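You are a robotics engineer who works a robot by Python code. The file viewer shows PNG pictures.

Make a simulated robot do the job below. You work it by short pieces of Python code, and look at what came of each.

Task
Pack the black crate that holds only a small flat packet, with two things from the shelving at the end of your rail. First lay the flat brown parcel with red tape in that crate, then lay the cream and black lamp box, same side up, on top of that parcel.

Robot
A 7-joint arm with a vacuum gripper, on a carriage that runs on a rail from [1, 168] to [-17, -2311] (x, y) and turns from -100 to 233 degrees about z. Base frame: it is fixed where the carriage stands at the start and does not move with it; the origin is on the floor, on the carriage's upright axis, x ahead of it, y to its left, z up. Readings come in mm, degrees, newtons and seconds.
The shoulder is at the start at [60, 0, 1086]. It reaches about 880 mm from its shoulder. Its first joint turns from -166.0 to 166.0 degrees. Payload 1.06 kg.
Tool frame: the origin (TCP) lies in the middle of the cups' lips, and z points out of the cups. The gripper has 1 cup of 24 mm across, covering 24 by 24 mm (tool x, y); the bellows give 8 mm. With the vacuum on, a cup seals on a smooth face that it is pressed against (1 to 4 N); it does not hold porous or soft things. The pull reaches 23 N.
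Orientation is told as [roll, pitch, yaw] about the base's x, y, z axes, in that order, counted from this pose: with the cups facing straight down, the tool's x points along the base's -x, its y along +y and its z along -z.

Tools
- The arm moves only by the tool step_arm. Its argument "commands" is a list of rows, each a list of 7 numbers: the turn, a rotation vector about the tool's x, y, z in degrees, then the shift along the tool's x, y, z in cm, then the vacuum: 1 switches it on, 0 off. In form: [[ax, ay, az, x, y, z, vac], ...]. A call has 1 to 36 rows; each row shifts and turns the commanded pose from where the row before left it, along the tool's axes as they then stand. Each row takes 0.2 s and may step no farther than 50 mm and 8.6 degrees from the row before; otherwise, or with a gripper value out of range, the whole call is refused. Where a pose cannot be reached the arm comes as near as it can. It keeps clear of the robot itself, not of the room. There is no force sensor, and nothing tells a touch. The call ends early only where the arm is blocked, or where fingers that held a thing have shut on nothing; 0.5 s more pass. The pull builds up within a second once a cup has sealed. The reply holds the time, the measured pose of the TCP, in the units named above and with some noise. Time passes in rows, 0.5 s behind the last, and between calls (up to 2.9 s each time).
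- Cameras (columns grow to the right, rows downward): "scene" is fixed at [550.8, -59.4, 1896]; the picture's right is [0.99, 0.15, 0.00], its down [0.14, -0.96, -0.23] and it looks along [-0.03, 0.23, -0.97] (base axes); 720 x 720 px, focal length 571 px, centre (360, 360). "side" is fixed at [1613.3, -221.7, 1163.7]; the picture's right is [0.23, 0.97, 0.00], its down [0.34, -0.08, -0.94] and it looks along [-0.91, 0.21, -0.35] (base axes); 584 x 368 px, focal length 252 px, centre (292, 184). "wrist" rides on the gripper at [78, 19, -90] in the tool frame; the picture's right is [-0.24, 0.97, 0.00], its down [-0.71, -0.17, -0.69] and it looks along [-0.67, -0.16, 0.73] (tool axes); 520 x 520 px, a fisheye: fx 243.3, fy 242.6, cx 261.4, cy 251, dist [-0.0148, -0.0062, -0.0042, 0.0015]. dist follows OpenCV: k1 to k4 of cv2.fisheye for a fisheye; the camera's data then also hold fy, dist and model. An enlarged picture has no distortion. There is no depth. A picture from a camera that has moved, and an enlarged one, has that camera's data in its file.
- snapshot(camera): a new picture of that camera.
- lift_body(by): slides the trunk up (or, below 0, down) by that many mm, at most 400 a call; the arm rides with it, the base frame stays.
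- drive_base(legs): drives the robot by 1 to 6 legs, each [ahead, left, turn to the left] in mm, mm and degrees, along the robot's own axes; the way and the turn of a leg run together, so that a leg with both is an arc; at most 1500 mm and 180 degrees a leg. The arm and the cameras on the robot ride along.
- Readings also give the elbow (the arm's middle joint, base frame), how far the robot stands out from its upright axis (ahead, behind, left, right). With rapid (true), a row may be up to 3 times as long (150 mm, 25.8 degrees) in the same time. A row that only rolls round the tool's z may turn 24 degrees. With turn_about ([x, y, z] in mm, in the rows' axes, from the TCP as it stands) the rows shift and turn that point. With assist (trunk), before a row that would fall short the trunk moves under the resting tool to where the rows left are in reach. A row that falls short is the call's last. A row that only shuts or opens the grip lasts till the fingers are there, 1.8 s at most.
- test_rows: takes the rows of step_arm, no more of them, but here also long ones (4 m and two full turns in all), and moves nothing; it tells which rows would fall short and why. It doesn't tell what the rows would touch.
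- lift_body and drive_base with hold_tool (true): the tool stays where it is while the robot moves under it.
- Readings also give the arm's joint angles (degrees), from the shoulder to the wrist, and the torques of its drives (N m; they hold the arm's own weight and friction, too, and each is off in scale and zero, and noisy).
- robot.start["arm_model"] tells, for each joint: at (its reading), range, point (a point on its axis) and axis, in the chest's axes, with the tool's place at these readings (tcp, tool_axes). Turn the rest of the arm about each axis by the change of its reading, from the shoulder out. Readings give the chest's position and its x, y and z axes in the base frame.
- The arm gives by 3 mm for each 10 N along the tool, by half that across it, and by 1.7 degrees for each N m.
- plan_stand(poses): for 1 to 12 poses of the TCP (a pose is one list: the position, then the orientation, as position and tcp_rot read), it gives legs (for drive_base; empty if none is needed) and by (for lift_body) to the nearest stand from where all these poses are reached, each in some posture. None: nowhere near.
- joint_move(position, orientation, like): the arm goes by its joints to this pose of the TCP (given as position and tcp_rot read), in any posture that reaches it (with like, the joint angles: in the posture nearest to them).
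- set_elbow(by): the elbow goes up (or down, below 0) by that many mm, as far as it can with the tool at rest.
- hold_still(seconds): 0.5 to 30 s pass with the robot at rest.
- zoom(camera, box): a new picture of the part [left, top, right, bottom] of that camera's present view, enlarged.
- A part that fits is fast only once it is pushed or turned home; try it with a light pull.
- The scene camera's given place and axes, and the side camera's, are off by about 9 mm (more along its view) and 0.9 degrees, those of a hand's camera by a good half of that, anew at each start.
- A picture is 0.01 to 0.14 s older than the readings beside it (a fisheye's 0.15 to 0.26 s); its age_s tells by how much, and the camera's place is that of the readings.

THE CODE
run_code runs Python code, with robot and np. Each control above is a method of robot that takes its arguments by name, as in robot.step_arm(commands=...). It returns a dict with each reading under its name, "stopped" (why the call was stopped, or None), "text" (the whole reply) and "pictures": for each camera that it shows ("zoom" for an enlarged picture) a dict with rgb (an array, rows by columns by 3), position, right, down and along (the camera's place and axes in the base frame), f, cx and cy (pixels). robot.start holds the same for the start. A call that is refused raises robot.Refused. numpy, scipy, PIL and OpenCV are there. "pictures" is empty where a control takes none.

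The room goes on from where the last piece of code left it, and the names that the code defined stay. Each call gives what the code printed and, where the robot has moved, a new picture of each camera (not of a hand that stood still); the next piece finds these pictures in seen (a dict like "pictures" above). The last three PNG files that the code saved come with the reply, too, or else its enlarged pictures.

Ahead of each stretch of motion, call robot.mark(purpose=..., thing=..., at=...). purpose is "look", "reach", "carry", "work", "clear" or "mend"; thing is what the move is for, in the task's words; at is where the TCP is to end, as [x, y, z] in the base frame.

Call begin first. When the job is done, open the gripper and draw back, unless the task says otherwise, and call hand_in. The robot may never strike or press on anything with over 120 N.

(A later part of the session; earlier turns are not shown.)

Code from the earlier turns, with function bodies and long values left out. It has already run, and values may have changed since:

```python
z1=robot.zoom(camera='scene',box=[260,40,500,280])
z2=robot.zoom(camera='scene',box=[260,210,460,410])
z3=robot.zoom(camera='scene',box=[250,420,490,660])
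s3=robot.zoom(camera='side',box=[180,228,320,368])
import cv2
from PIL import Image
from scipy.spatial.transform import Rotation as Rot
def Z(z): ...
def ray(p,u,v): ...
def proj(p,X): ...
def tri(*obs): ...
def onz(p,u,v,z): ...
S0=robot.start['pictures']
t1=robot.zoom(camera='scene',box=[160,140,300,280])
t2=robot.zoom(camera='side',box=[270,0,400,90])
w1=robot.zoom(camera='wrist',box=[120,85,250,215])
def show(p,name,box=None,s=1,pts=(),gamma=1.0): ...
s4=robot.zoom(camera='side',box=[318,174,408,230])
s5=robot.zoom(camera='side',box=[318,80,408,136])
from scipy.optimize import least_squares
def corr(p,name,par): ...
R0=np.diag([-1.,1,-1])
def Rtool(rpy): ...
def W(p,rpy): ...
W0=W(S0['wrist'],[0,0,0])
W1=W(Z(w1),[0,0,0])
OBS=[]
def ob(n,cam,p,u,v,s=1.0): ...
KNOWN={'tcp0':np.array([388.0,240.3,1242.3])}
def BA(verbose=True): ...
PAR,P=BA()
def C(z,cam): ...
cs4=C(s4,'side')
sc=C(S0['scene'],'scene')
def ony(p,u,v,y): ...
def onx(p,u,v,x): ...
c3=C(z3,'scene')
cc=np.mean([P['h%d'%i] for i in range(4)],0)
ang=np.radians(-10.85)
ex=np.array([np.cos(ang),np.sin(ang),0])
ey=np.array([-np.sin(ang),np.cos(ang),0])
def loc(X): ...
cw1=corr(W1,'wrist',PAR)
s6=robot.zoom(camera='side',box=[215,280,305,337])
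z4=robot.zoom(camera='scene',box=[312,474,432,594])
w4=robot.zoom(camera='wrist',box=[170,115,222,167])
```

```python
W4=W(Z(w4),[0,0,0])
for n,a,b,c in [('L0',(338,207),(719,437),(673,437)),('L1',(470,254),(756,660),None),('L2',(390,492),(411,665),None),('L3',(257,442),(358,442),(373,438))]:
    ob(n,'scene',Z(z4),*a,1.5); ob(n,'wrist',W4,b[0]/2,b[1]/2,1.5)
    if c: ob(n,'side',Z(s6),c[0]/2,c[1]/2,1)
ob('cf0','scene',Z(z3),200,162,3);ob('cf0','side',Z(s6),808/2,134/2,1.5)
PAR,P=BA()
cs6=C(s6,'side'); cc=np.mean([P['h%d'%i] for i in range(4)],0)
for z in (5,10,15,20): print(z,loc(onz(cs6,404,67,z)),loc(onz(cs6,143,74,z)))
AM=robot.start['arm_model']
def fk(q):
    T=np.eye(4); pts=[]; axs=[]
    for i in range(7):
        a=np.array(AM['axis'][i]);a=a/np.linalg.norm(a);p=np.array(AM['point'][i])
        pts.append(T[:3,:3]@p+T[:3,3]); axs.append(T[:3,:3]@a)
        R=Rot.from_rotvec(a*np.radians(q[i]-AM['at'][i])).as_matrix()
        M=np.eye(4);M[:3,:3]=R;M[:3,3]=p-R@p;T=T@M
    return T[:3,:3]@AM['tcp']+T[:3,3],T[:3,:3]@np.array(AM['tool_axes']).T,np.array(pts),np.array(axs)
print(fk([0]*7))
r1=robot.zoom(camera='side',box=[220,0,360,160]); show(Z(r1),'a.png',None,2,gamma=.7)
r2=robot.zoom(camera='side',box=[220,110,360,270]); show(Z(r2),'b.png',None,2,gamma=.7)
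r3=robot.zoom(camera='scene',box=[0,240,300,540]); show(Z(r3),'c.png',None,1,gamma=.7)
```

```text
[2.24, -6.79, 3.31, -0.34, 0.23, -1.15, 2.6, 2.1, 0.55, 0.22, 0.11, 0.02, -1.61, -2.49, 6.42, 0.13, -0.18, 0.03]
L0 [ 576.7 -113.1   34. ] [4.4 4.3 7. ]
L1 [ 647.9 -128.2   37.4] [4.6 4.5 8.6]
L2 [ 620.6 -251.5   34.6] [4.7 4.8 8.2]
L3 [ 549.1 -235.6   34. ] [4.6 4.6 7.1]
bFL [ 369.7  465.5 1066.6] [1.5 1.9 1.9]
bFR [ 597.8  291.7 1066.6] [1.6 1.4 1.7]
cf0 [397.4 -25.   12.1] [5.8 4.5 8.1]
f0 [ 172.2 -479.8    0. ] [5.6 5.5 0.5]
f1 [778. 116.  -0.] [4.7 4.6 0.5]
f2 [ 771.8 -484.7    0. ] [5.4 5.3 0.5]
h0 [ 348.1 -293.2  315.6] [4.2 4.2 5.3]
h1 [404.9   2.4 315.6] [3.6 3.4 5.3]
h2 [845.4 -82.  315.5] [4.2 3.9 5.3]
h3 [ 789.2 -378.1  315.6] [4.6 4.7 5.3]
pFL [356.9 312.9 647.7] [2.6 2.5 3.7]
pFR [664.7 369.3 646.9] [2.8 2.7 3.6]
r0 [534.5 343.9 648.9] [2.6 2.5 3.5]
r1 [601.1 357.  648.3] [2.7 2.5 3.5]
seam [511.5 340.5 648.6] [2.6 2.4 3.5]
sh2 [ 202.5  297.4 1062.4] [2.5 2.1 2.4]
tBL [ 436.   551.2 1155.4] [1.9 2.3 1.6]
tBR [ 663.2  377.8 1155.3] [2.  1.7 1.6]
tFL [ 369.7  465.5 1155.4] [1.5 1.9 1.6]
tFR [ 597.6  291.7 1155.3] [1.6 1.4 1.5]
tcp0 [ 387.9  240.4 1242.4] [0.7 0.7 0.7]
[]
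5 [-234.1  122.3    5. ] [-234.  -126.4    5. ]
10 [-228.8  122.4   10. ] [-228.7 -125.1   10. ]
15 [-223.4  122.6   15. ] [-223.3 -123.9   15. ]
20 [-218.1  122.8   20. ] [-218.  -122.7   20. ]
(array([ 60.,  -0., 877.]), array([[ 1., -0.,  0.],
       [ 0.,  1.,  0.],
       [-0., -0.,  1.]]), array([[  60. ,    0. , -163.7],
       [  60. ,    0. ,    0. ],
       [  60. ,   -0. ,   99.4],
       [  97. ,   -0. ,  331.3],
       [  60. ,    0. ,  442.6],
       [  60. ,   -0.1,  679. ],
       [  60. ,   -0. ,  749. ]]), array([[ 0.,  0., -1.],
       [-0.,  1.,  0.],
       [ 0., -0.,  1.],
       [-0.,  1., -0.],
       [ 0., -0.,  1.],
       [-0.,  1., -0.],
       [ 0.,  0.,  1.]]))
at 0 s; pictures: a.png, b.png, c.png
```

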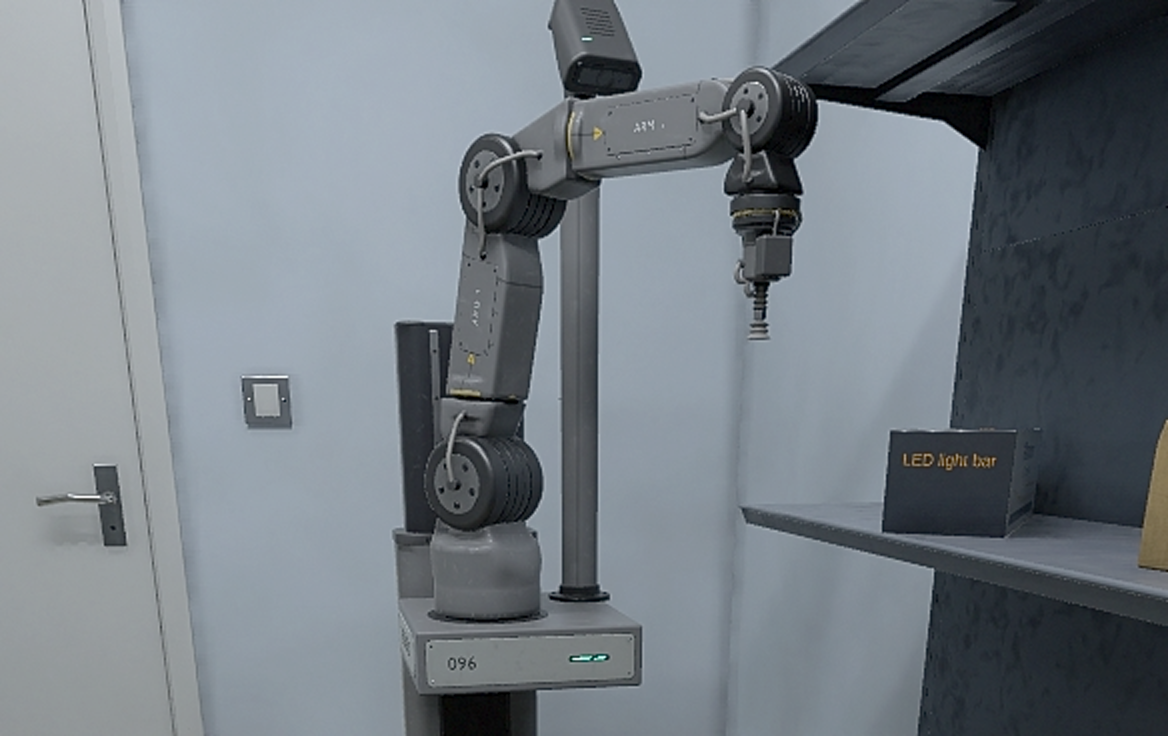

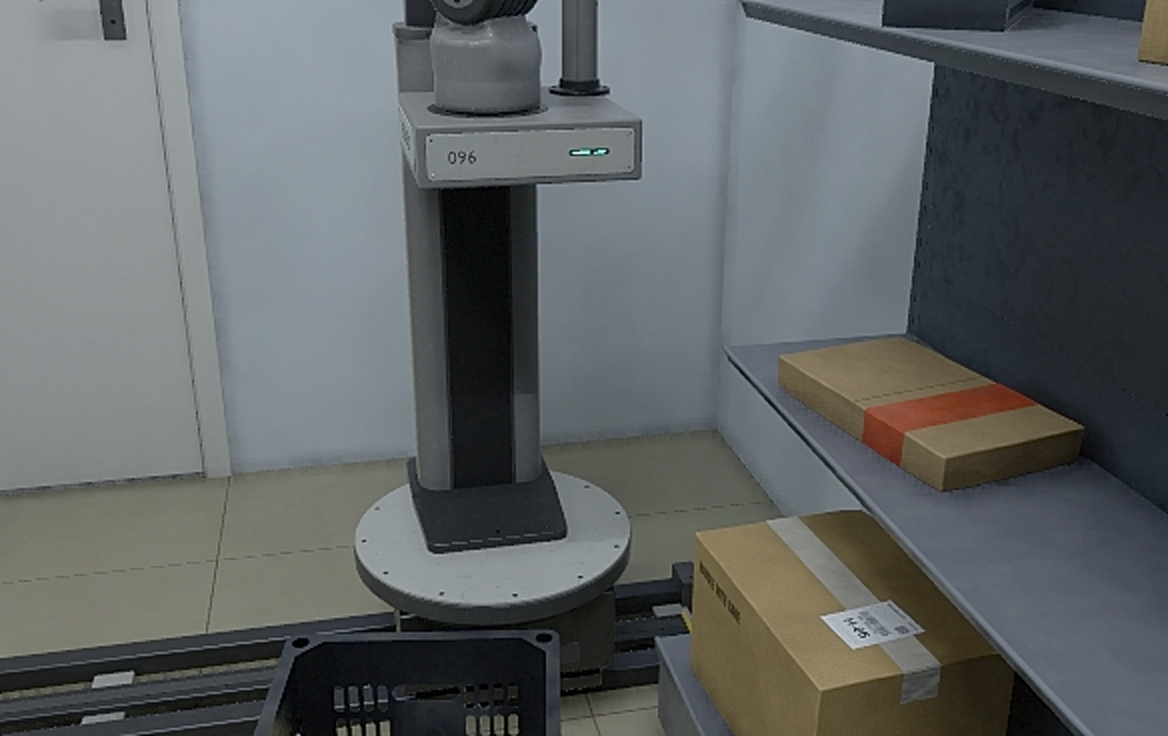

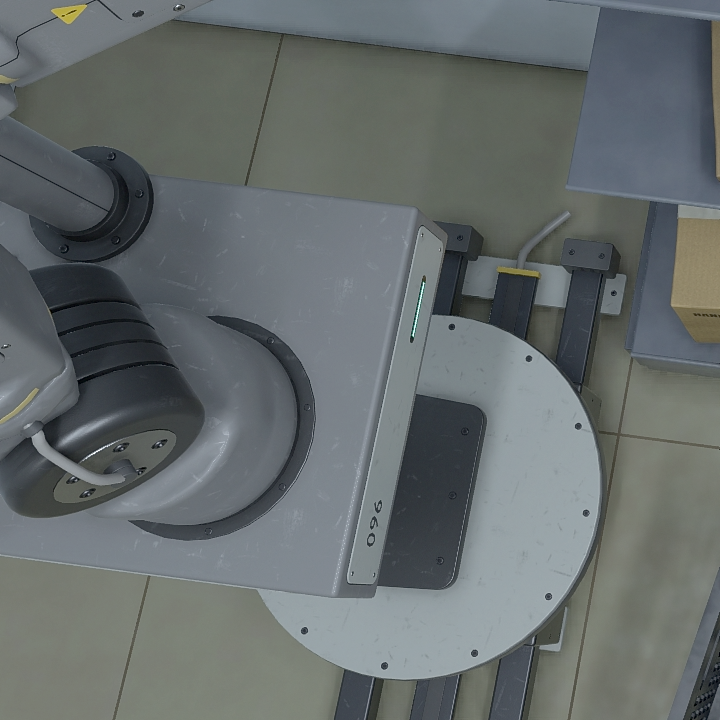

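```python
LAST=dict(robot.start); LOG=[]
def brief(r):
    global LAST
    LAST=r; LOG.append({k:v for k,v in r.items() if k!='pictures'}); print(r['text'])
    if r['stopped']: print('STOPPED',r['stopped'])
    return r
def path(wps,blend=60,vmax=46,acc=16,vend=None,start=None):
    """wps: [x,y,z,yaw]; corners rounded; speeds in mm per row"""
    s0=np.r_[LAST['position'],LAST['tcp_rot'][2]] if start is None else np.array(start,float)
    Wp=[s0]+[np.array(w,float) for w in wps]; pts=[Wp[0]]
    bl=blend if hasattr(blend,'__len__') else [blend]*len(wps)
    for i in range(1,len(Wp)-1):
        a,b,c=Wp[i-1:i+2]; la=np.linalg.norm((b-a)[:3]); lc=np.linalg.norm((c-b)[:3])
        p=b+(a-b)*min(bl[i-1]/la,.5 if i>1 else .8); q=b+(c-b)*min(bl[i-1]/lc,.5 if i<len(Wp)-2 else .8)
        for t in np.linspace(0,1,25): pts.append((1-t)**2*p+2*t*(1-t)*b+t*t*q)
    pts.append(Wp[-1]); pts=np.array(pts)
    d=np.diff(pts,axis=0); ds=np.maximum(np.linalg.norm(d[:,:3],axis=1),abs(d[:,3])*6)+1e-9; S=np.r_[0,np.cumsum(ds)]; L=S[-1]
    dec=acc if vend is None else vend
    g=np.linspace(0,L,4000); gm=(g[1:]+g[:-1])/2; v=np.minimum(vmax,np.minimum(np.sqrt(2*acc*gm),np.sqrt(2*dec*(L-gm))))
    T=np.r_[0,np.cumsum(np.diff(g)/v)]; n=int(np.ceil(T[-1])); ss=np.interp(np.linspace(0,T[-1],n+1),T,g)
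    return np.array([np.interp(ss,S,pts[:,k]) for k in range(4)]).T
def rows(pp,vac):
    out=[]
    for a,b in zip(pp[:-1],pp[1:]):
        Ra=Rtool([0,0,a[3]]);Rb=Rtool([0,0,b[3]])
        out.append([float(x) for x in np.r_[Rot.from_matrix(Ra.T@Rb).as_rotvec(degrees=True),Ra.T@(b-a)[:3]/10]]+[vac])
    return out
rw=rows(path([[450,170,1135,0]]),0)
print(len(rw),robot.test_rows(commands=rw)['text'])
robot.mark(purpose='reach',thing='flat brown parcel with red tape',at=[482,430,648])
brief(robot.step_arm(commands=rw))
if not LAST['stopped']: brief(robot.lift_body(by=-400))
```

```text
6 every row is in reach
time: 1.7
position: [447.2, 173.5, 1134.0]
tcp_rot: [0.0, 0.0, -0.1]
joint angles: [-35.8, 8.4, -13.0, 100.5, 2.0, 71.3, 22.3]
joint torques: [0.0, -10.09, -0.57, -6.04, -0.03, -0.12, -0.01]
elbow: [131.6, 41.5, 1409.8]
joints allow a turn about the tool's z of: [150.0, -190.0]
trunk travel left (down, up): [-493.0, 97.0]
robot x, y, heading: [0.6, -0.3, -0.0]
stands out: [498.0, 223.0, 379.0, 2522.0]
chest position: [0.5, -0.1, 1086.1]
chest axes: [[1.0, 0.0, 0.0001], [0.0, 1.0, 0.0], [-0.0001, 0.0, 1.0]]
time: 7.2
position: [448.3, 174.4, 735.7]
tcp_rot: [0.0, 0.0, -0.1]
joint angles: [-36.5, 8.5, -13.7, 100.4, 2.1, 71.4, 22.2]
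joint torques: [0.59, -10.05, -0.61, -5.84, 0.0, -0.09, 0.0]
elbow: [132.4, 41.6, 1008.9]
trunk travel left (down, up): [-93.0, 497.0]
robot x, y, heading: [0.6, -0.3, -0.0]
stands out: [498.0, 223.0, 379.0, 2522.0]
chest position: [0.0, -0.7, 686.1]
chest axes: [[1.0, 0.0, 0.0], [0.0, 1.0, 0.0], [0.0, 0.0, 1.0]]
at 7 s; pictures: scene, wrist, side
```

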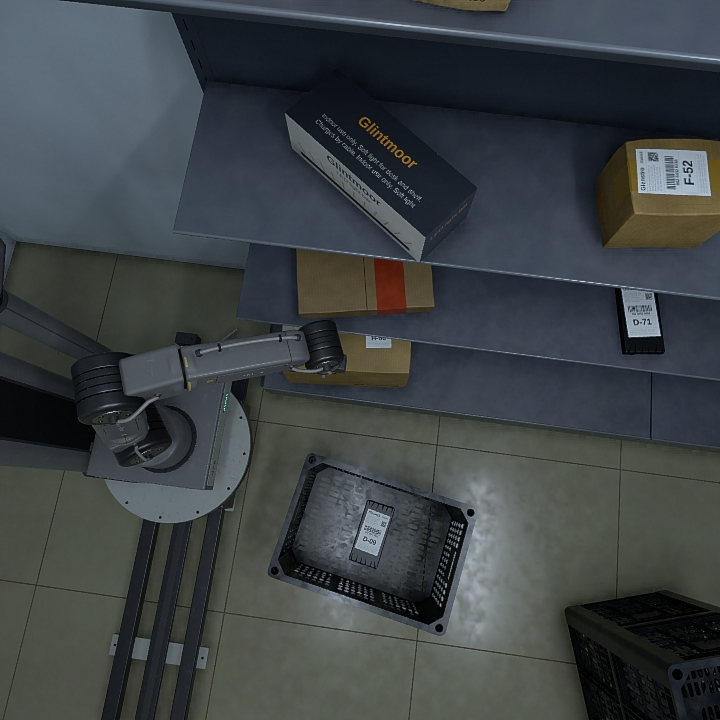

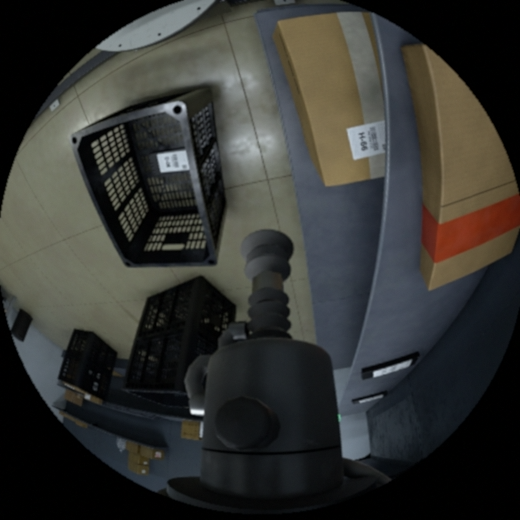

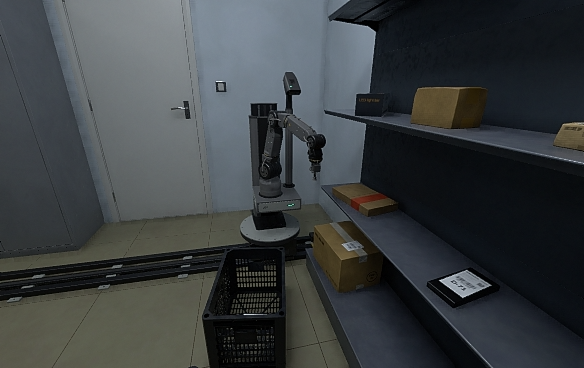

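```python
WA=W(seen['wrist'],LAST['tcp_rot']); posA=np.array(LAST['position'])
print(WA['position'])
ta=robot.zoom(camera='side',box=[272,140,362,196]); show(Z(ta),'a.png',None,2,[proj(C(ta,'side'),posA)],gamma=.7)
cw=corr(WA,'wrist',PAR)
show(WA,'b.png',[380,30,520,300],4,[proj(cw,P[n]) for n in ('pFL','pFR','r0','r1','seam')],gamma=.8)
wa=robot.zoom(camera='wrist',box=[60,85,250,275]); WA2=W(Z(wa),LAST['tcp_rot'])
show(WA2,'c.png',None,2,[proj(corr(WA2,'wrist',PAR),P[n]) for n in ('h0','h1','h2','h3','L0','L1','L2','L3')],gamma=.7)
```

```text
[371.1 191.1 823. ]
at 7 s; pictures: a.png, b.png, c.png
```

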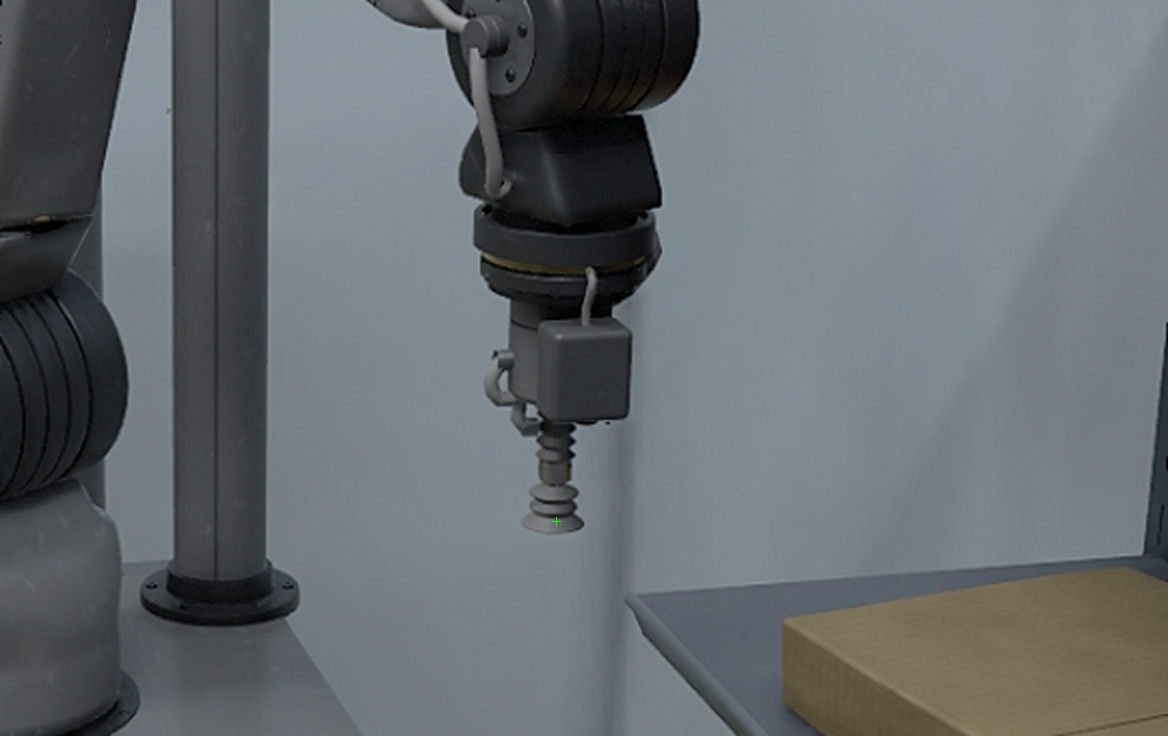

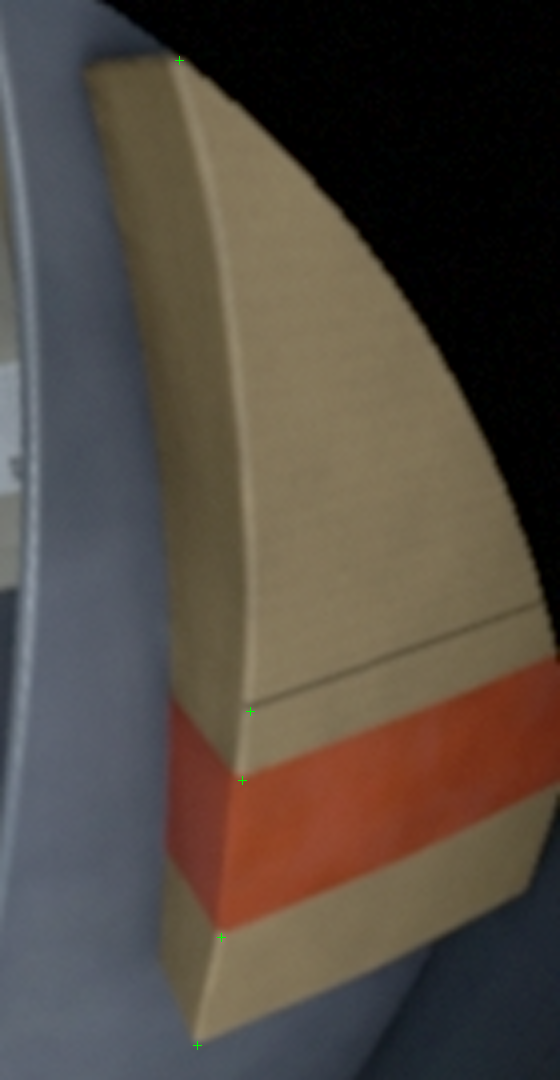

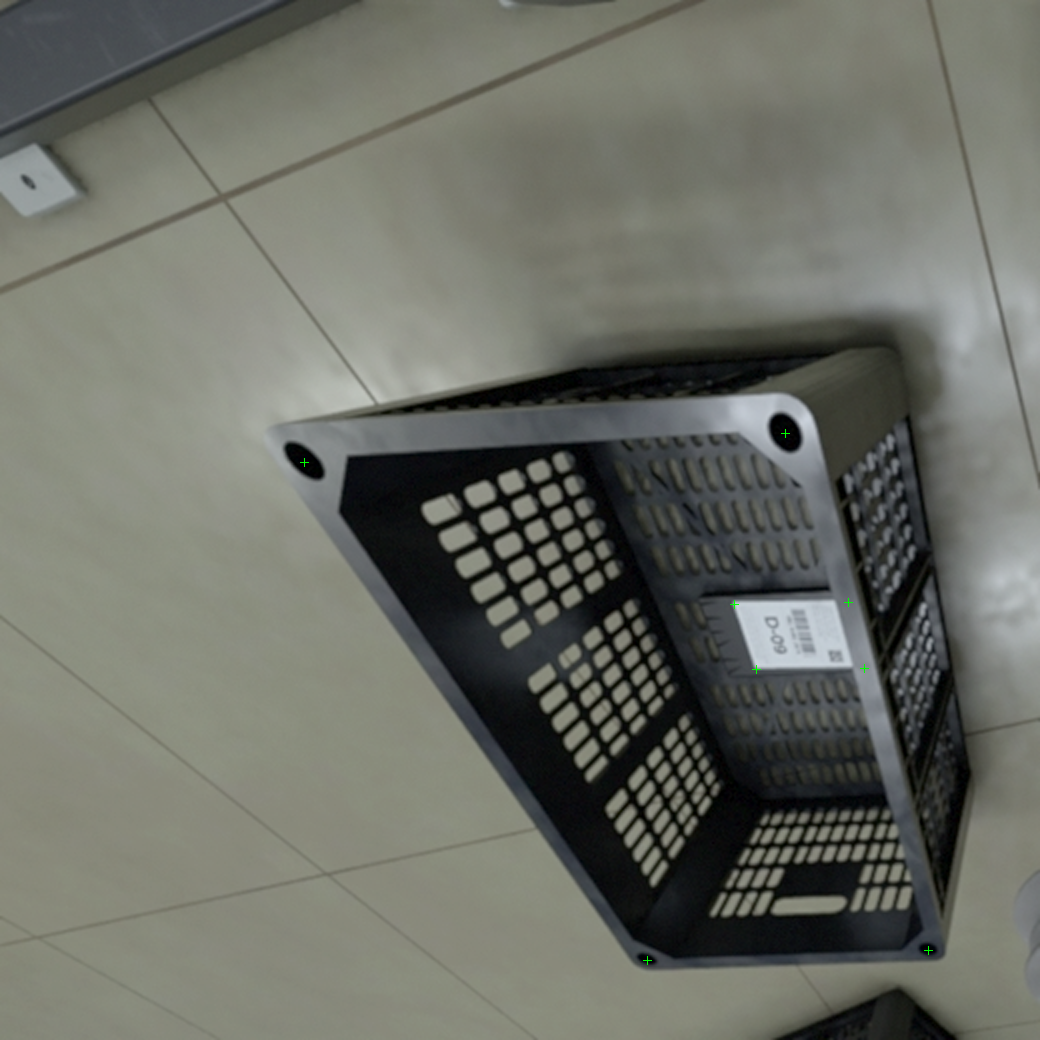

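```python
KNOWN['tcp1']=np.array([448.5,173.3,734.5]); ob('tcp1','side',Z(ta),553/2,523/2,1)
for n,uv in dict(h0=(304,461),h1=(786,433),h2=(928,949),h3=(647,960),L3=(733,602),L2=(755,669),f0=(223,197)).items(): ob(n,'wrist',WA2,uv[0]/2,uv[1]/2,1)
for n,uv in dict(seam=(246,707),r0=(238,777),r1=(219,934),pFR=(197,1043),pBR=(527,890)).items(): ob(n,'wrist',WA,380+uv[0]/4,30+uv[1]/4,1)
ob('pBR','side',Z(s4),1049/2,379/2,1.5)
PAR,P=BA()
cs4=C(s4,'side'); zt=P['seam'][2]
Q={n:onz(cs4,uv[0]/2,uv[1]/2,zt) for n,uv in dict(FL=(188,179),FR=(656,469),BR=(1049,379),BL=(535,126),sF=(397,307),sB=(765,237)).items()}
pc=np.mean([Q[k] for k in('FL','FR','BR','BL')],0); print(Q,pc,(Q['sF']+Q['sB'])/2)
pa=np.radians(10.6); pu=np.array([np.cos(pa),np.sin(pa),0])
G=(Q['sF']+Q['sB'])/2-14*pu; print('grasp',G)
rw=rows(path([[G[0],G[1],715,0],[G[0],G[1],zt+22,0]],blend=50),0)
t=robot.test_rows(commands=rw)['text']; print(len(rw),t)
if 'every row' in t:
    robot.mark(purpose='reach',thing='flat brown parcel with red tape',at=[float(x) for x in G])
    brief(robot.step_arm(commands=rw))
```

```text
[3.02, -7.12, 4.26, -0.35, 0.28, -1.16, 3.92, 1.42, 0.28, 0.2, 0.12, 0.01, -1.51, -2.16, 6.13, 0.14, -0.14, 0.05]
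L0 [ 575.9 -113.7   31.8] [2.4 1.8 2.8]
L1 [ 647.2 -128.8   35.5] [2.6 2.  5.5]
L2 [ 619.7 -252.3   33.4] [2.7 2.1 4.5]
L3 [ 548.1 -236.5   31.7] [2.6 1.9 2.8]
bFL [ 369.6  466.1 1066.2] [1.5 1.3 1.3]
bFR [ 598.   291.8 1066.2] [1.3 1.1 1.2]
cf0 [396.2 -25.5   9.8] [4.3 2.3 4.9]
f0 [ 170.2 -480.4    0. ] [3.1 3.1 0.5]
f1 [777.3 115.5   0. ] [2.7 2.3 0.5]
f2 [ 770.9 -485.4   -0. ] [3.4 2.5 0.5]
h0 [ 347.  -294.1  314.1] [2.5 1.9 1.9]
h1 [404.2   2.2 314. ] [1.9 1.5 2. ]
h2 [845.1 -82.6 314. ] [2.3 2.  1.9]
h3 [ 789.  -379.1  314.1] [2.8 2.1 2. ]
pBR [629.  554.1 647.2] [2.4 2.1 1.7]
pFL [356.4 313.2 646.8] [2.  1.5 2. ]
pFR [664.7 369.5 646. ] [1.9 1.5 1.5]
r0 [534.3 344.  647.8] [1.7 1.3 1.3]
r1 [600.8 357.2 647.1] [1.8 1.3 1.3]
seam [511.2 340.6 647.5] [1.6 1.2 1.3]
sh2 [ 201.9  297.8 1062.1] [2.2 1.8 2. ]
tBL [ 436.   551.8 1155.1] [1.8 1.6 1.2]
tBR [ 663.6  378.  1155.1] [1.5 1.4 1.2]
tFL [ 369.6  466.1 1155.1] [1.5 1.3 1.2]
tFR [ 597.8  291.8 1155.1] [1.3 1.1 1.1]
tcp0 [ 387.9  240.5 1242.4] [0.7 0.7 0.7]
tcp1 [448.5 173.2 734.5] [0.7 0.7 0.7]
[]
{'FL': array([358.2, 312.4, 647.5]), 'FR': array([667.6, 367.8, 647.5]), 'BR': array([630.1, 553.2, 647.5]), 'BL': array([329.3, 494.1, 647.5]), 'sF': array([511. , 340.6, 647.5]), 'sB': array([476. , 524.7, 647.5])} [496.3 431.9 647.5] [493.5 432.7 647.5]
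grasp [479.7 430.1 647.5]
10 every row is in reach
time: 9.5
position: [477.8, 432.7, 667.2]
tcp_rot: [0.0, 0.0, -0.1]
joint angles: [-48.8, 43.3, -5.4, 59.1, 3.8, 77.8, 44.0]
joint torques: [0.24, -19.42, -1.03, -5.85, 0.04, -0.1, -0.08]
elbow: [231.1, 192.0, 903.2]
joints allow a turn about the tool's z of: [140.0, -230.0]
trunk travel left (down, up): [-93.0, 497.0]
robot x, y, heading: [0.6, -0.3, -0.0]
stands out: [532.0, 223.0, 486.0, 2522.0]
chest position: [0.0, -0.7, 686.1]
chest axes: [[1.0, 0.0, 0.0], [0.0, 1.0, 0.0], [0.0, 0.0, 1.0]]
at 10 s; pictures: scene, wrist, side
```

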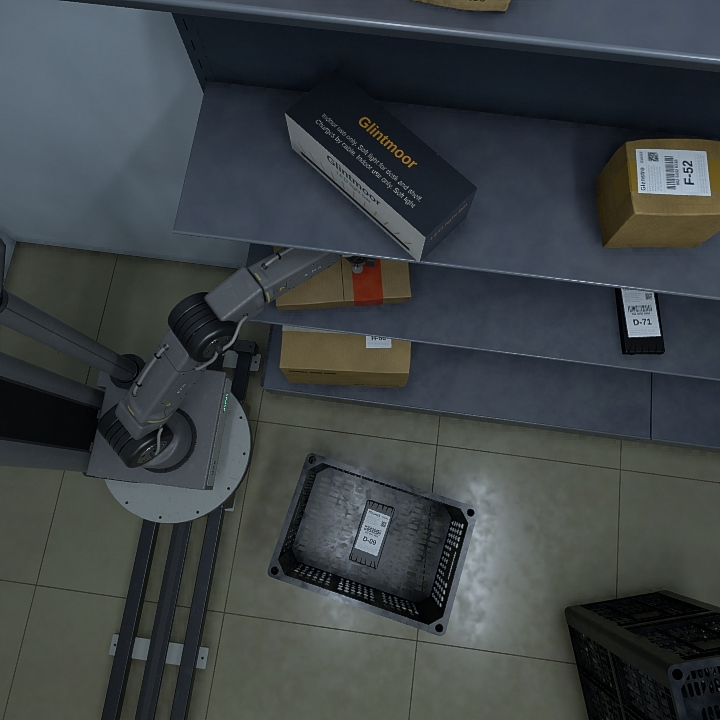

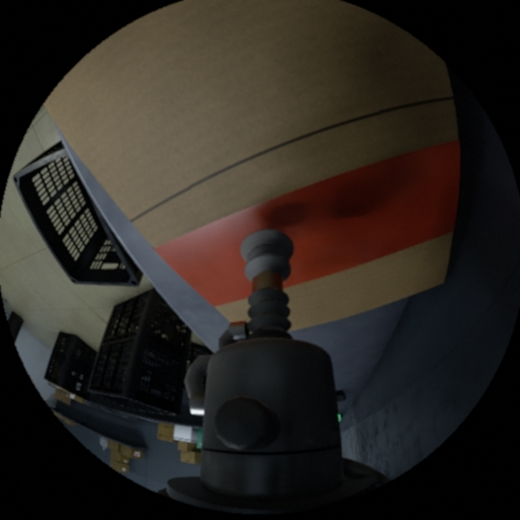

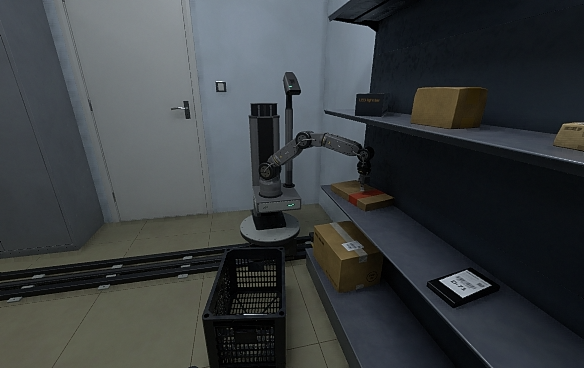

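```python
WB=W(seen['wrist'],LAST['tcp_rot']); posB=np.array(LAST['position']); print(WB['position'])
tb=robot.zoom(camera='side',box=[318,165,408,221]); show(Z(tb),'a.png',None,2,[proj(C(tb,'side'),x) for x in [posB]+list(Q.values())],gamma=.7)
zb=robot.zoom(camera='scene',box=[250,190,450,390]); show(Z(zb),'b.png',None,1,[proj(C(zb,'scene'),x) for x in [posB]+list(Q.values())],gamma=.7)
wb=robot.snapshot(camera='wrist'); WB=W(wb['pictures']['wrist'],LAST['tcp_rot']); show(WB,'c.png',[0,0,520,380],2,gamma=.7); print(wb['text'])
```

```text
[400.6 450.4 755.4]
taken
at 10 s; pictures: a.png, b.png, c.png
```

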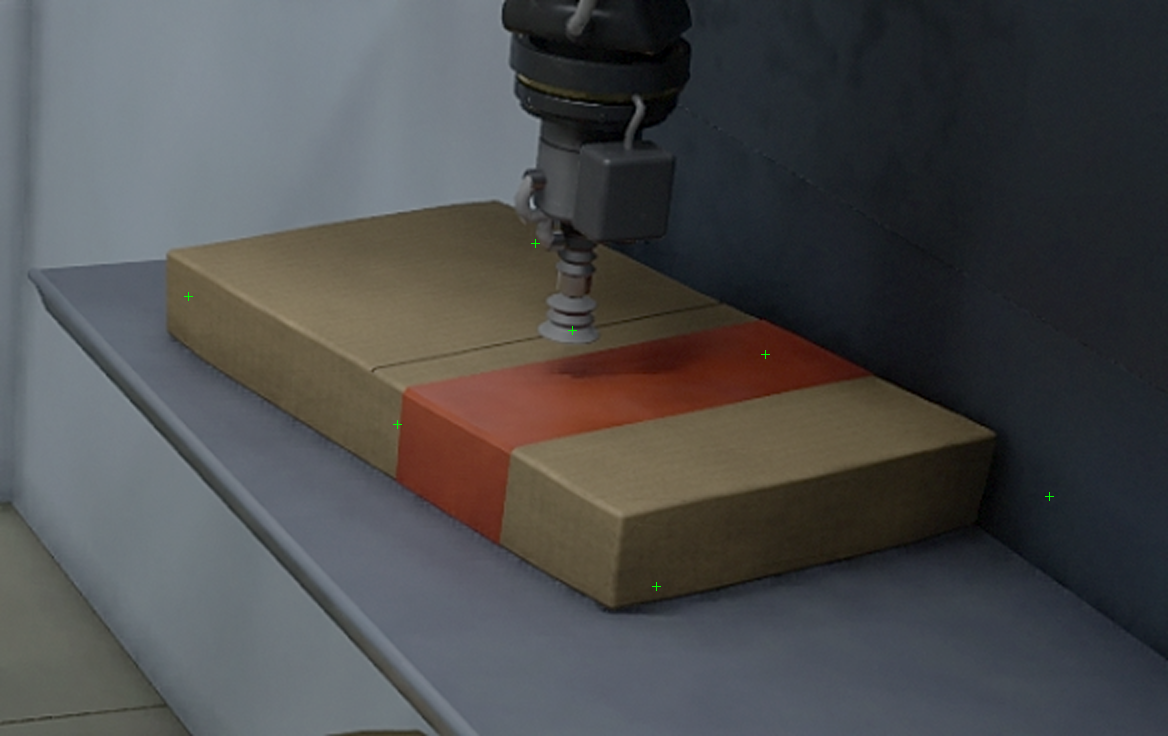

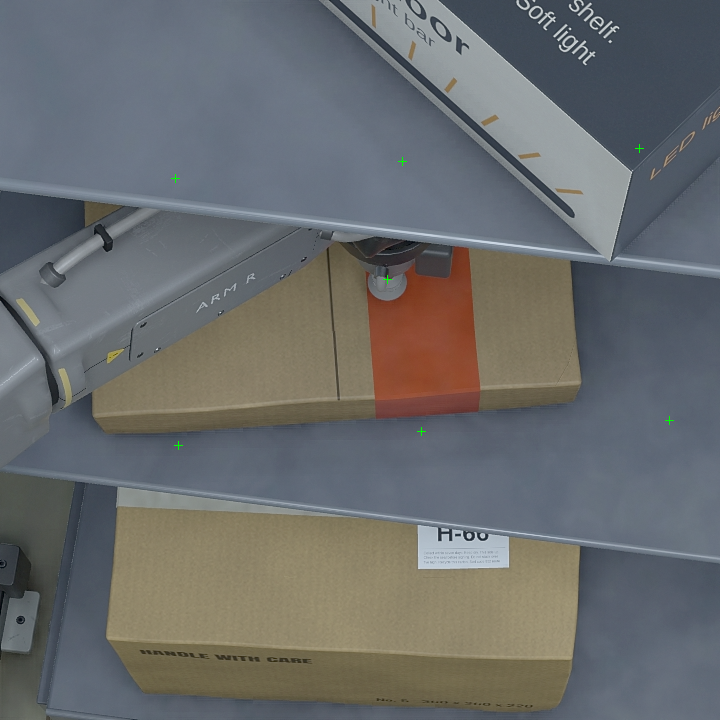

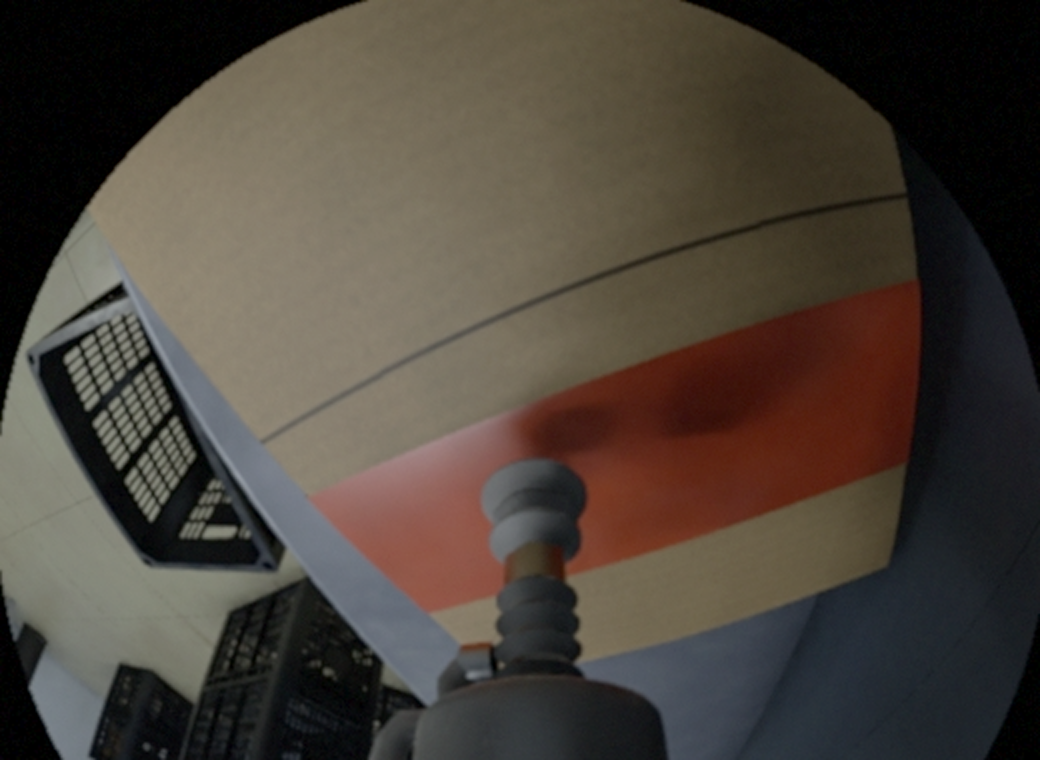

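```python
ctb=C(tb,'side'); czb=C(zb,'scene'); cwb=corr(WB,'wrist',PAR)
print('sF',tri((ctb,371/2,370/2),(czb,338,400),(cwb,262/2,441/2)))
print('sB',tri((ctb,721/2,303/2),(cwb,907/2,195/2)))
print('r0',tri((ctb,405/2,389/2),(czb,374,398),(cwb,310/2,497/2)))
print('r0B',tri((ctb,760/2,320/2),(cwb,919/2,281/2)))
print('BR',tri((ctb,996/2,434/2),(cwb,889/2,566/2)))
Q2={n:onz(ctb,uv[0]/2,uv[1]/2,647) for n,uv in dict(FL=(168,253),FR=(622,518),BR=(996,434),BL=(497,201),sF=(371,370),sB=(721,303)).items()}
pc=np.mean([Q2[k] for k in('FL','FR','BR','BL')],0); print(Q2,pc,(Q2['sF']+Q2['sB'])/2)
print([ (k,Q2[k]-Q[k]) for k in Q])
print(onz(czb,93,416,647),onz(czb,581,382,647))
a=onz(cwb,262/2,441/2,647.5);b=onz(cwb,907/2,195/2,647.5);print(a,b,(a+b)/2,np.degrees(np.arctan2(-(b-a)[0],(b-a)[1])))
print('tcp',tri((ctb,568/2,331/2),(czb,387,281)))
```

```text
sF (array([455.5, 355.8, 646.2]), [1.2, 0.5, 1.2])
sB (array([417.9, 538.2, 647.8]), [0.6, 0.6])
r0 (array([478.7, 360.1, 646.8]), [1.1, 0.7, 1.5])
r0B (array([441.4, 543.3, 648.5]), [0.7, 0.7])
BR (array([570.6, 571.2, 646.8]), [0.6, 0.6])
{'FL': array([303.6, 324.4, 647. ]), 'FR': array([611.4, 385. , 647. ]), 'BR': array([572. , 569.7, 647. ]), 'BL': array([270.5, 504.5, 647. ]), 'sF': array([454.9, 355.2, 647. ]), 'sB': array([416.7, 538.4, 647. ])} [439.4 445.9 647. ] [435.8 446.8 647. ]
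[('FL', array([-54.6,  12. ,  -0.5])), ('FR', array([-56.2,  17.2,  -0.5])), ('BR', array([-58.1,  16.6,  -0.5])), ('BL', array([-58.8,  10.4,  -0.5])), ('sF', array([-56.1,  14.5,  -0.5])), ('sB', array([-59.2,  13.7,  -0.5]))]
[301.4 325.  647. ] [609.3 386.4 647. ]
[454.9 358.5 647.5] [418.1 539.2 647.5] [436.5 448.8 647.5] 11.518649915491844
tcp (array([477.9, 431.3, 666.9]), [0.5, 0.5])
at 10 s; pictures: none, as the robot has not moved
```

```python
pa=np.radians(11.4); pu=np.array([np.cos(pa),np.sin(pa),0])
G=np.array([436.7,447.0,647.3])+13.5*pu
pp=path([[G[0],G[1],662,0],[G[0],G[1],643,0]],blend=10,vmax=16,acc=10,vend=3); print(pp)
rw=rows(pp,0)
for r in rw[-2:]: r[6]=1
rw+=[[0,0,0,0,0,0,1]]*2
robot.mark(purpose='reach',thing='flat brown parcel with red tape',at=[float(x) for x in G])
brief(robot.step_arm(commands=rw))
tc=robot.zoom(camera='side',box=[318,165,408,221]); show(Z(tc),'a.png',None,2,[proj(C(tc,'side'),x) for x in [LAST['position']]+list(Q2.values())],gamma=.7)
```

```text
[[477.8 432.7 667.2  -0.1]
 [474.1 435.  666.5  -0.1]
 [463.9 441.2 664.6  -0.1]
 [454.3 447.  662.   -0. ]
 [450.1 449.6 654.7  -0. ]
 [449.9 449.7 648.3   0. ]
 [449.9 449.7 644.4   0. ]
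 [449.9 449.7 643.    0. ]]
time: 11.4
position: [451.9, 445.8, 644.4]
tcp_rot: [0.1, -0.1, 0.4]
joint angles: [-51.6, 42.1, -5.0, 64.9, 3.4, 73.1, 46.5]
joint torques: [0.16, -2.6, -0.21, 2.87, 0.08, -0.05, -0.04]
elbow: [218.0, 192.3, 906.4]
joints allow a turn about the tool's z of: [140.0, -240.0]
trunk travel left (down, up): [-93.0, 497.0]
robot x, y, heading: [0.6, -0.3, -0.0]
stands out: [504.0, 223.0, 499.0, 2522.0]
chest position: [-0.1, -0.8, 686.1]
chest axes: [[1.0, 0.0, 0.0002], [0.0, 1.0, 0.0002], [-0.0002, -0.0002, 1.0]]
at 11 s; pictures: scene, wrist, side, a.png
```

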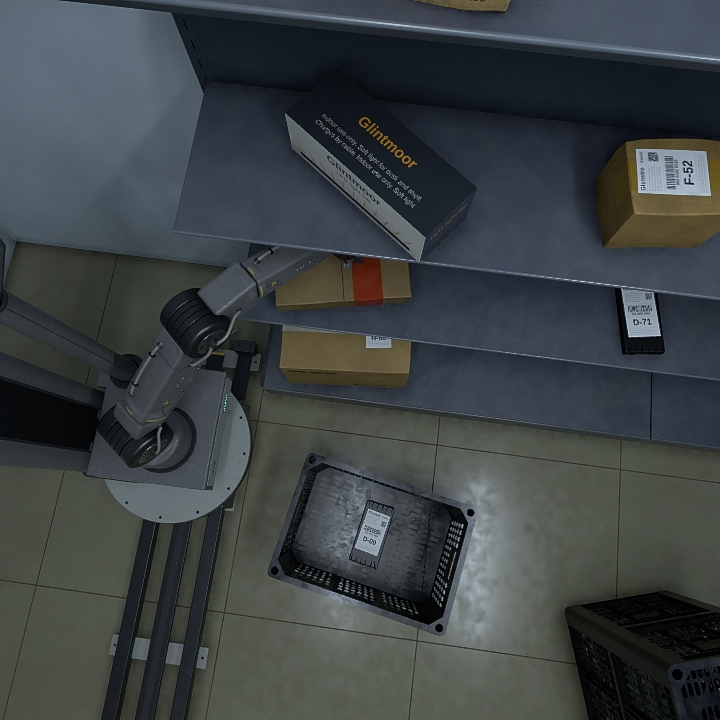

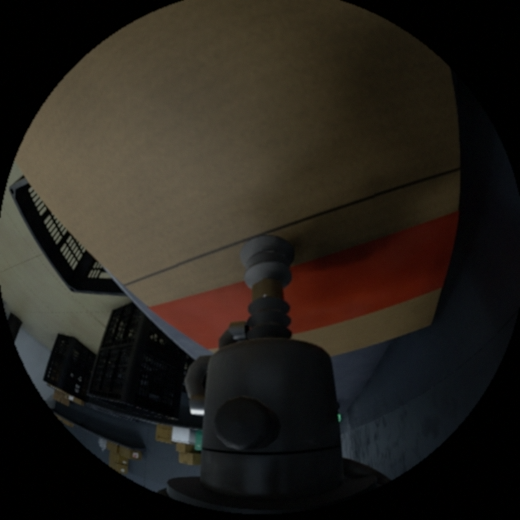

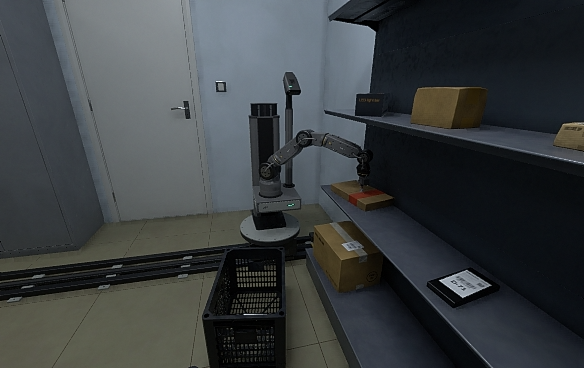

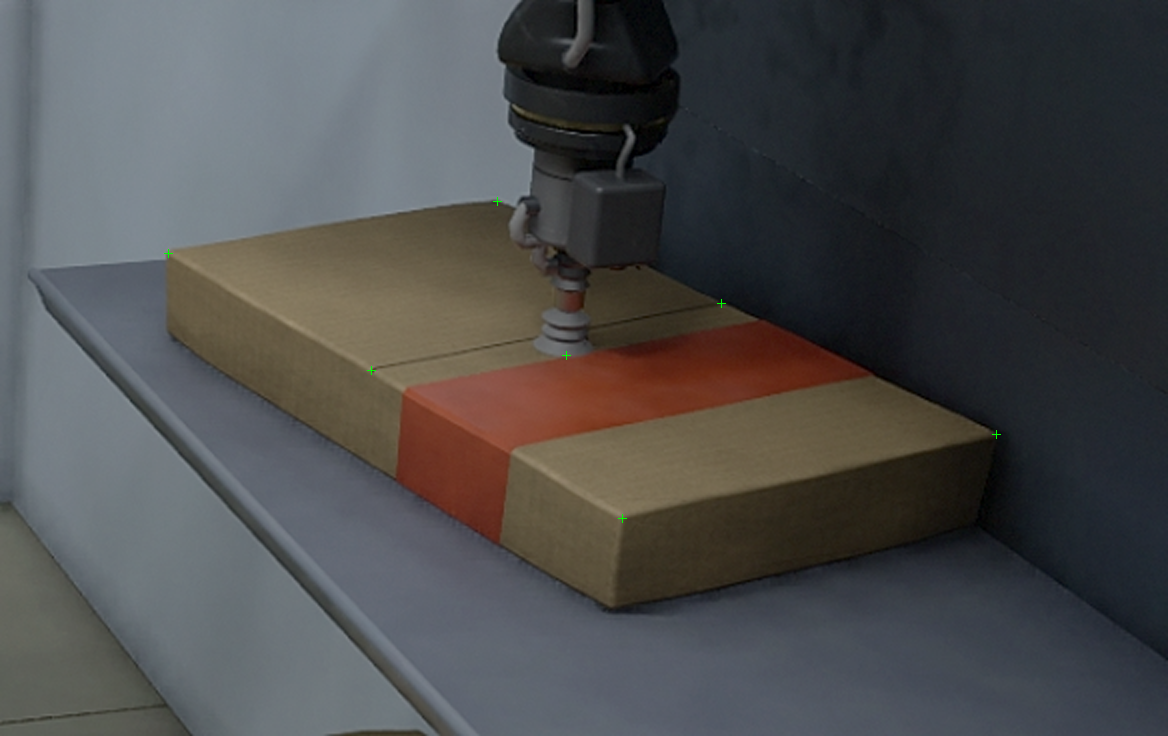

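```python
WC=W(seen['wrist'],LAST['tcp_rot']); posC=np.array(LAST['position'])
x,y,z=LAST['position']; yw=LAST['tcp_rot'][2]
pp=path([[x,y-2,660,yw],[x+4,y-30,688,yw]],blend=8,vmax=14,acc=4,vend=7)
robot.mark(purpose='carry',thing='flat brown parcel with red tape',at=[609,-191,73])
brief(robot.step_arm(commands=rows(pp,1)))
td=robot.zoom(camera='side',box=[318,165,408,221]); d=np.array(LAST['position'])-[posC[0],posC[1],647]
show(Z(td),'a.png',None,2,[proj(C(td,'side'),x) for x in [LAST['position']]+[q+d for q in Q2.values()]],gamma=.7)
```

```text
time: 13.1
position: [453.9, 415.8, 686.3]
tcp_rot: [0.0, -0.1, 0.5]
joint angles: [-49.8, 36.4, -5.3, 67.4, 3.1, 76.2, 44.3]
joint torques: [-0.18, -6.93, -0.57, 0.45, 0.04, 0.12, 0.01]
elbow: [209.2, 172.8, 932.2]
joints allow a turn about the tool's z of: [140.0, -240.0]
trunk travel left (down, up): [-93.0, 497.0]
robot x, y, heading: [0.6, -0.3, -0.0]
stands out: [507.0, 223.0, 470.0, 2522.0]
chest position: [0.1, -0.7, 686.1]
chest axes: [[1.0, 0.0, -0.0001], [0.0, 1.0, -0.0001], [0.0001, 0.0001, 1.0]]
at 13 s; pictures: scene, wrist, side, a.png
```

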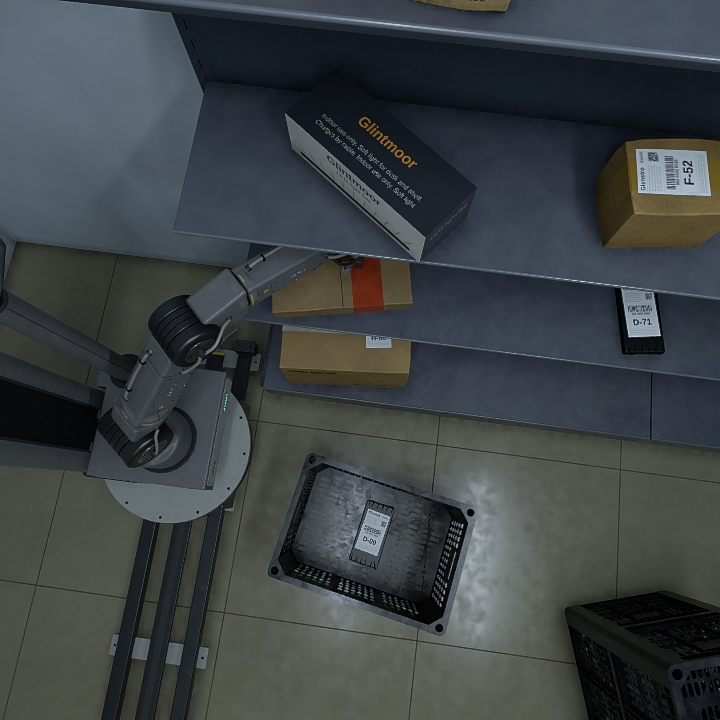

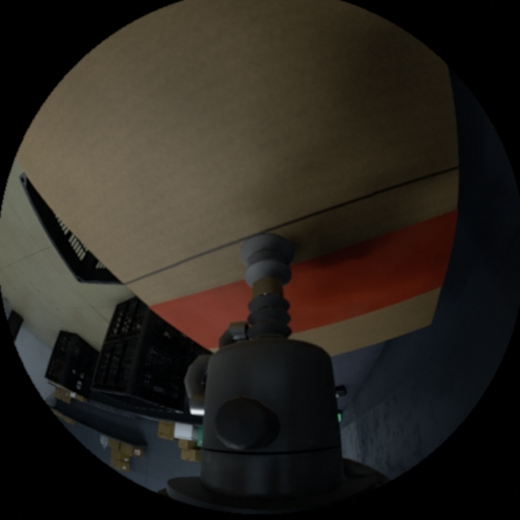

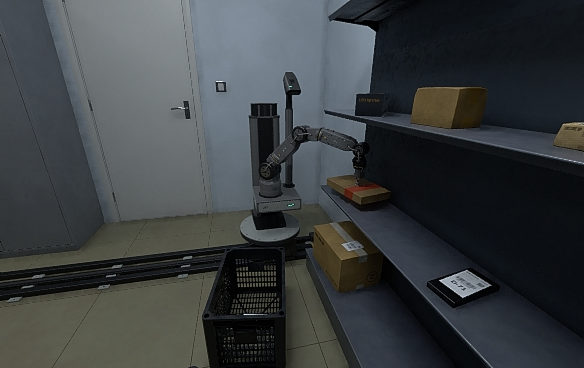

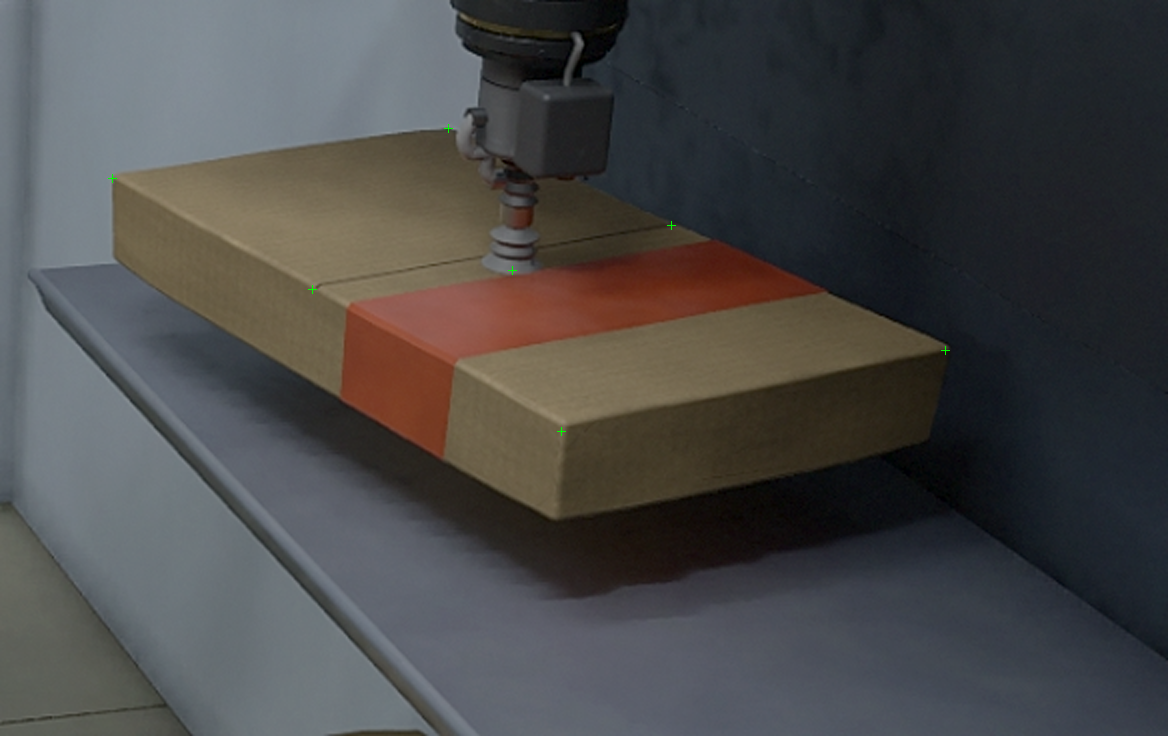

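```python
PT=np.array([610.2,-194.5]); PY=-21.8
pp=path([[490,130,692,-4],[PT[0],PT[1],560,PY],[PT[0],PT[1],490,PY]],blend=[70,70],vmax=44,acc=9)
rw=rows(pp,1); t=robot.test_rows(commands=rw)['text']; print(len(rw),t)
robot.mark(purpose='carry',thing='flat brown parcel with red tape',at=[610,-194,69])
if 'every row' in t:
    brief(robot.step_arm(commands=rw))
    if not LAST['stopped']: brief(robot.lift_body(by=-90))
```

```text
21 every row is in reach
time: 17.6
position: [609.4, -196.0, 490.7]
tcp_rot: [-0.1, 0.1, -22.0]
joint angles: [7.7, 52.6, -19.3, 75.4, 18.6, 55.1, -8.5]
joint torques: [0.49, -9.15, -0.73, 0.04, -0.04, 0.09, -0.08]
elbow: [339.8, -50.9, 859.6]
joints allow a turn about the tool's z of: [200.0, -200.0]
trunk travel left (down, up): [-93.0, 497.0]
robot x, y, heading: [0.6, -0.3, -0.0]
stands out: [665.0, 223.0, 379.0, 2522.0]
chest position: [0.6, -0.5, 685.7]
chest axes: [[1.0, 0.0, -0.0003], [0.0, 1.0, 0.0001], [0.0003, -0.0001, 1.0]]
time: 19.3
position: [609.6, -196.0, 401.3]
tcp_rot: [-0.1, 0.1, -22.0]
joint angles: [6.9, 52.8, -20.6, 75.3, 19.7, 55.4, -9.1]
joint torques: [0.77, -8.11, -0.55, 0.23, 0.1, -0.06, -0.09]
elbow: [341.4, -46.1, 768.3]
trunk travel left (down, up): [-3.0, 587.0]
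robot x, y, heading: [0.6, -0.3, -0.0]
stands out: [666.0, 223.0, 379.0, 2522.0]
chest position: [0.2, -0.4, 596.6]
chest axes: [[1.0, 0.0, -0.0002], [0.0, 1.0, 0.0001], [0.0002, -0.0001, 1.0]]
at 19 s; pictures: scene, wrist, side
```

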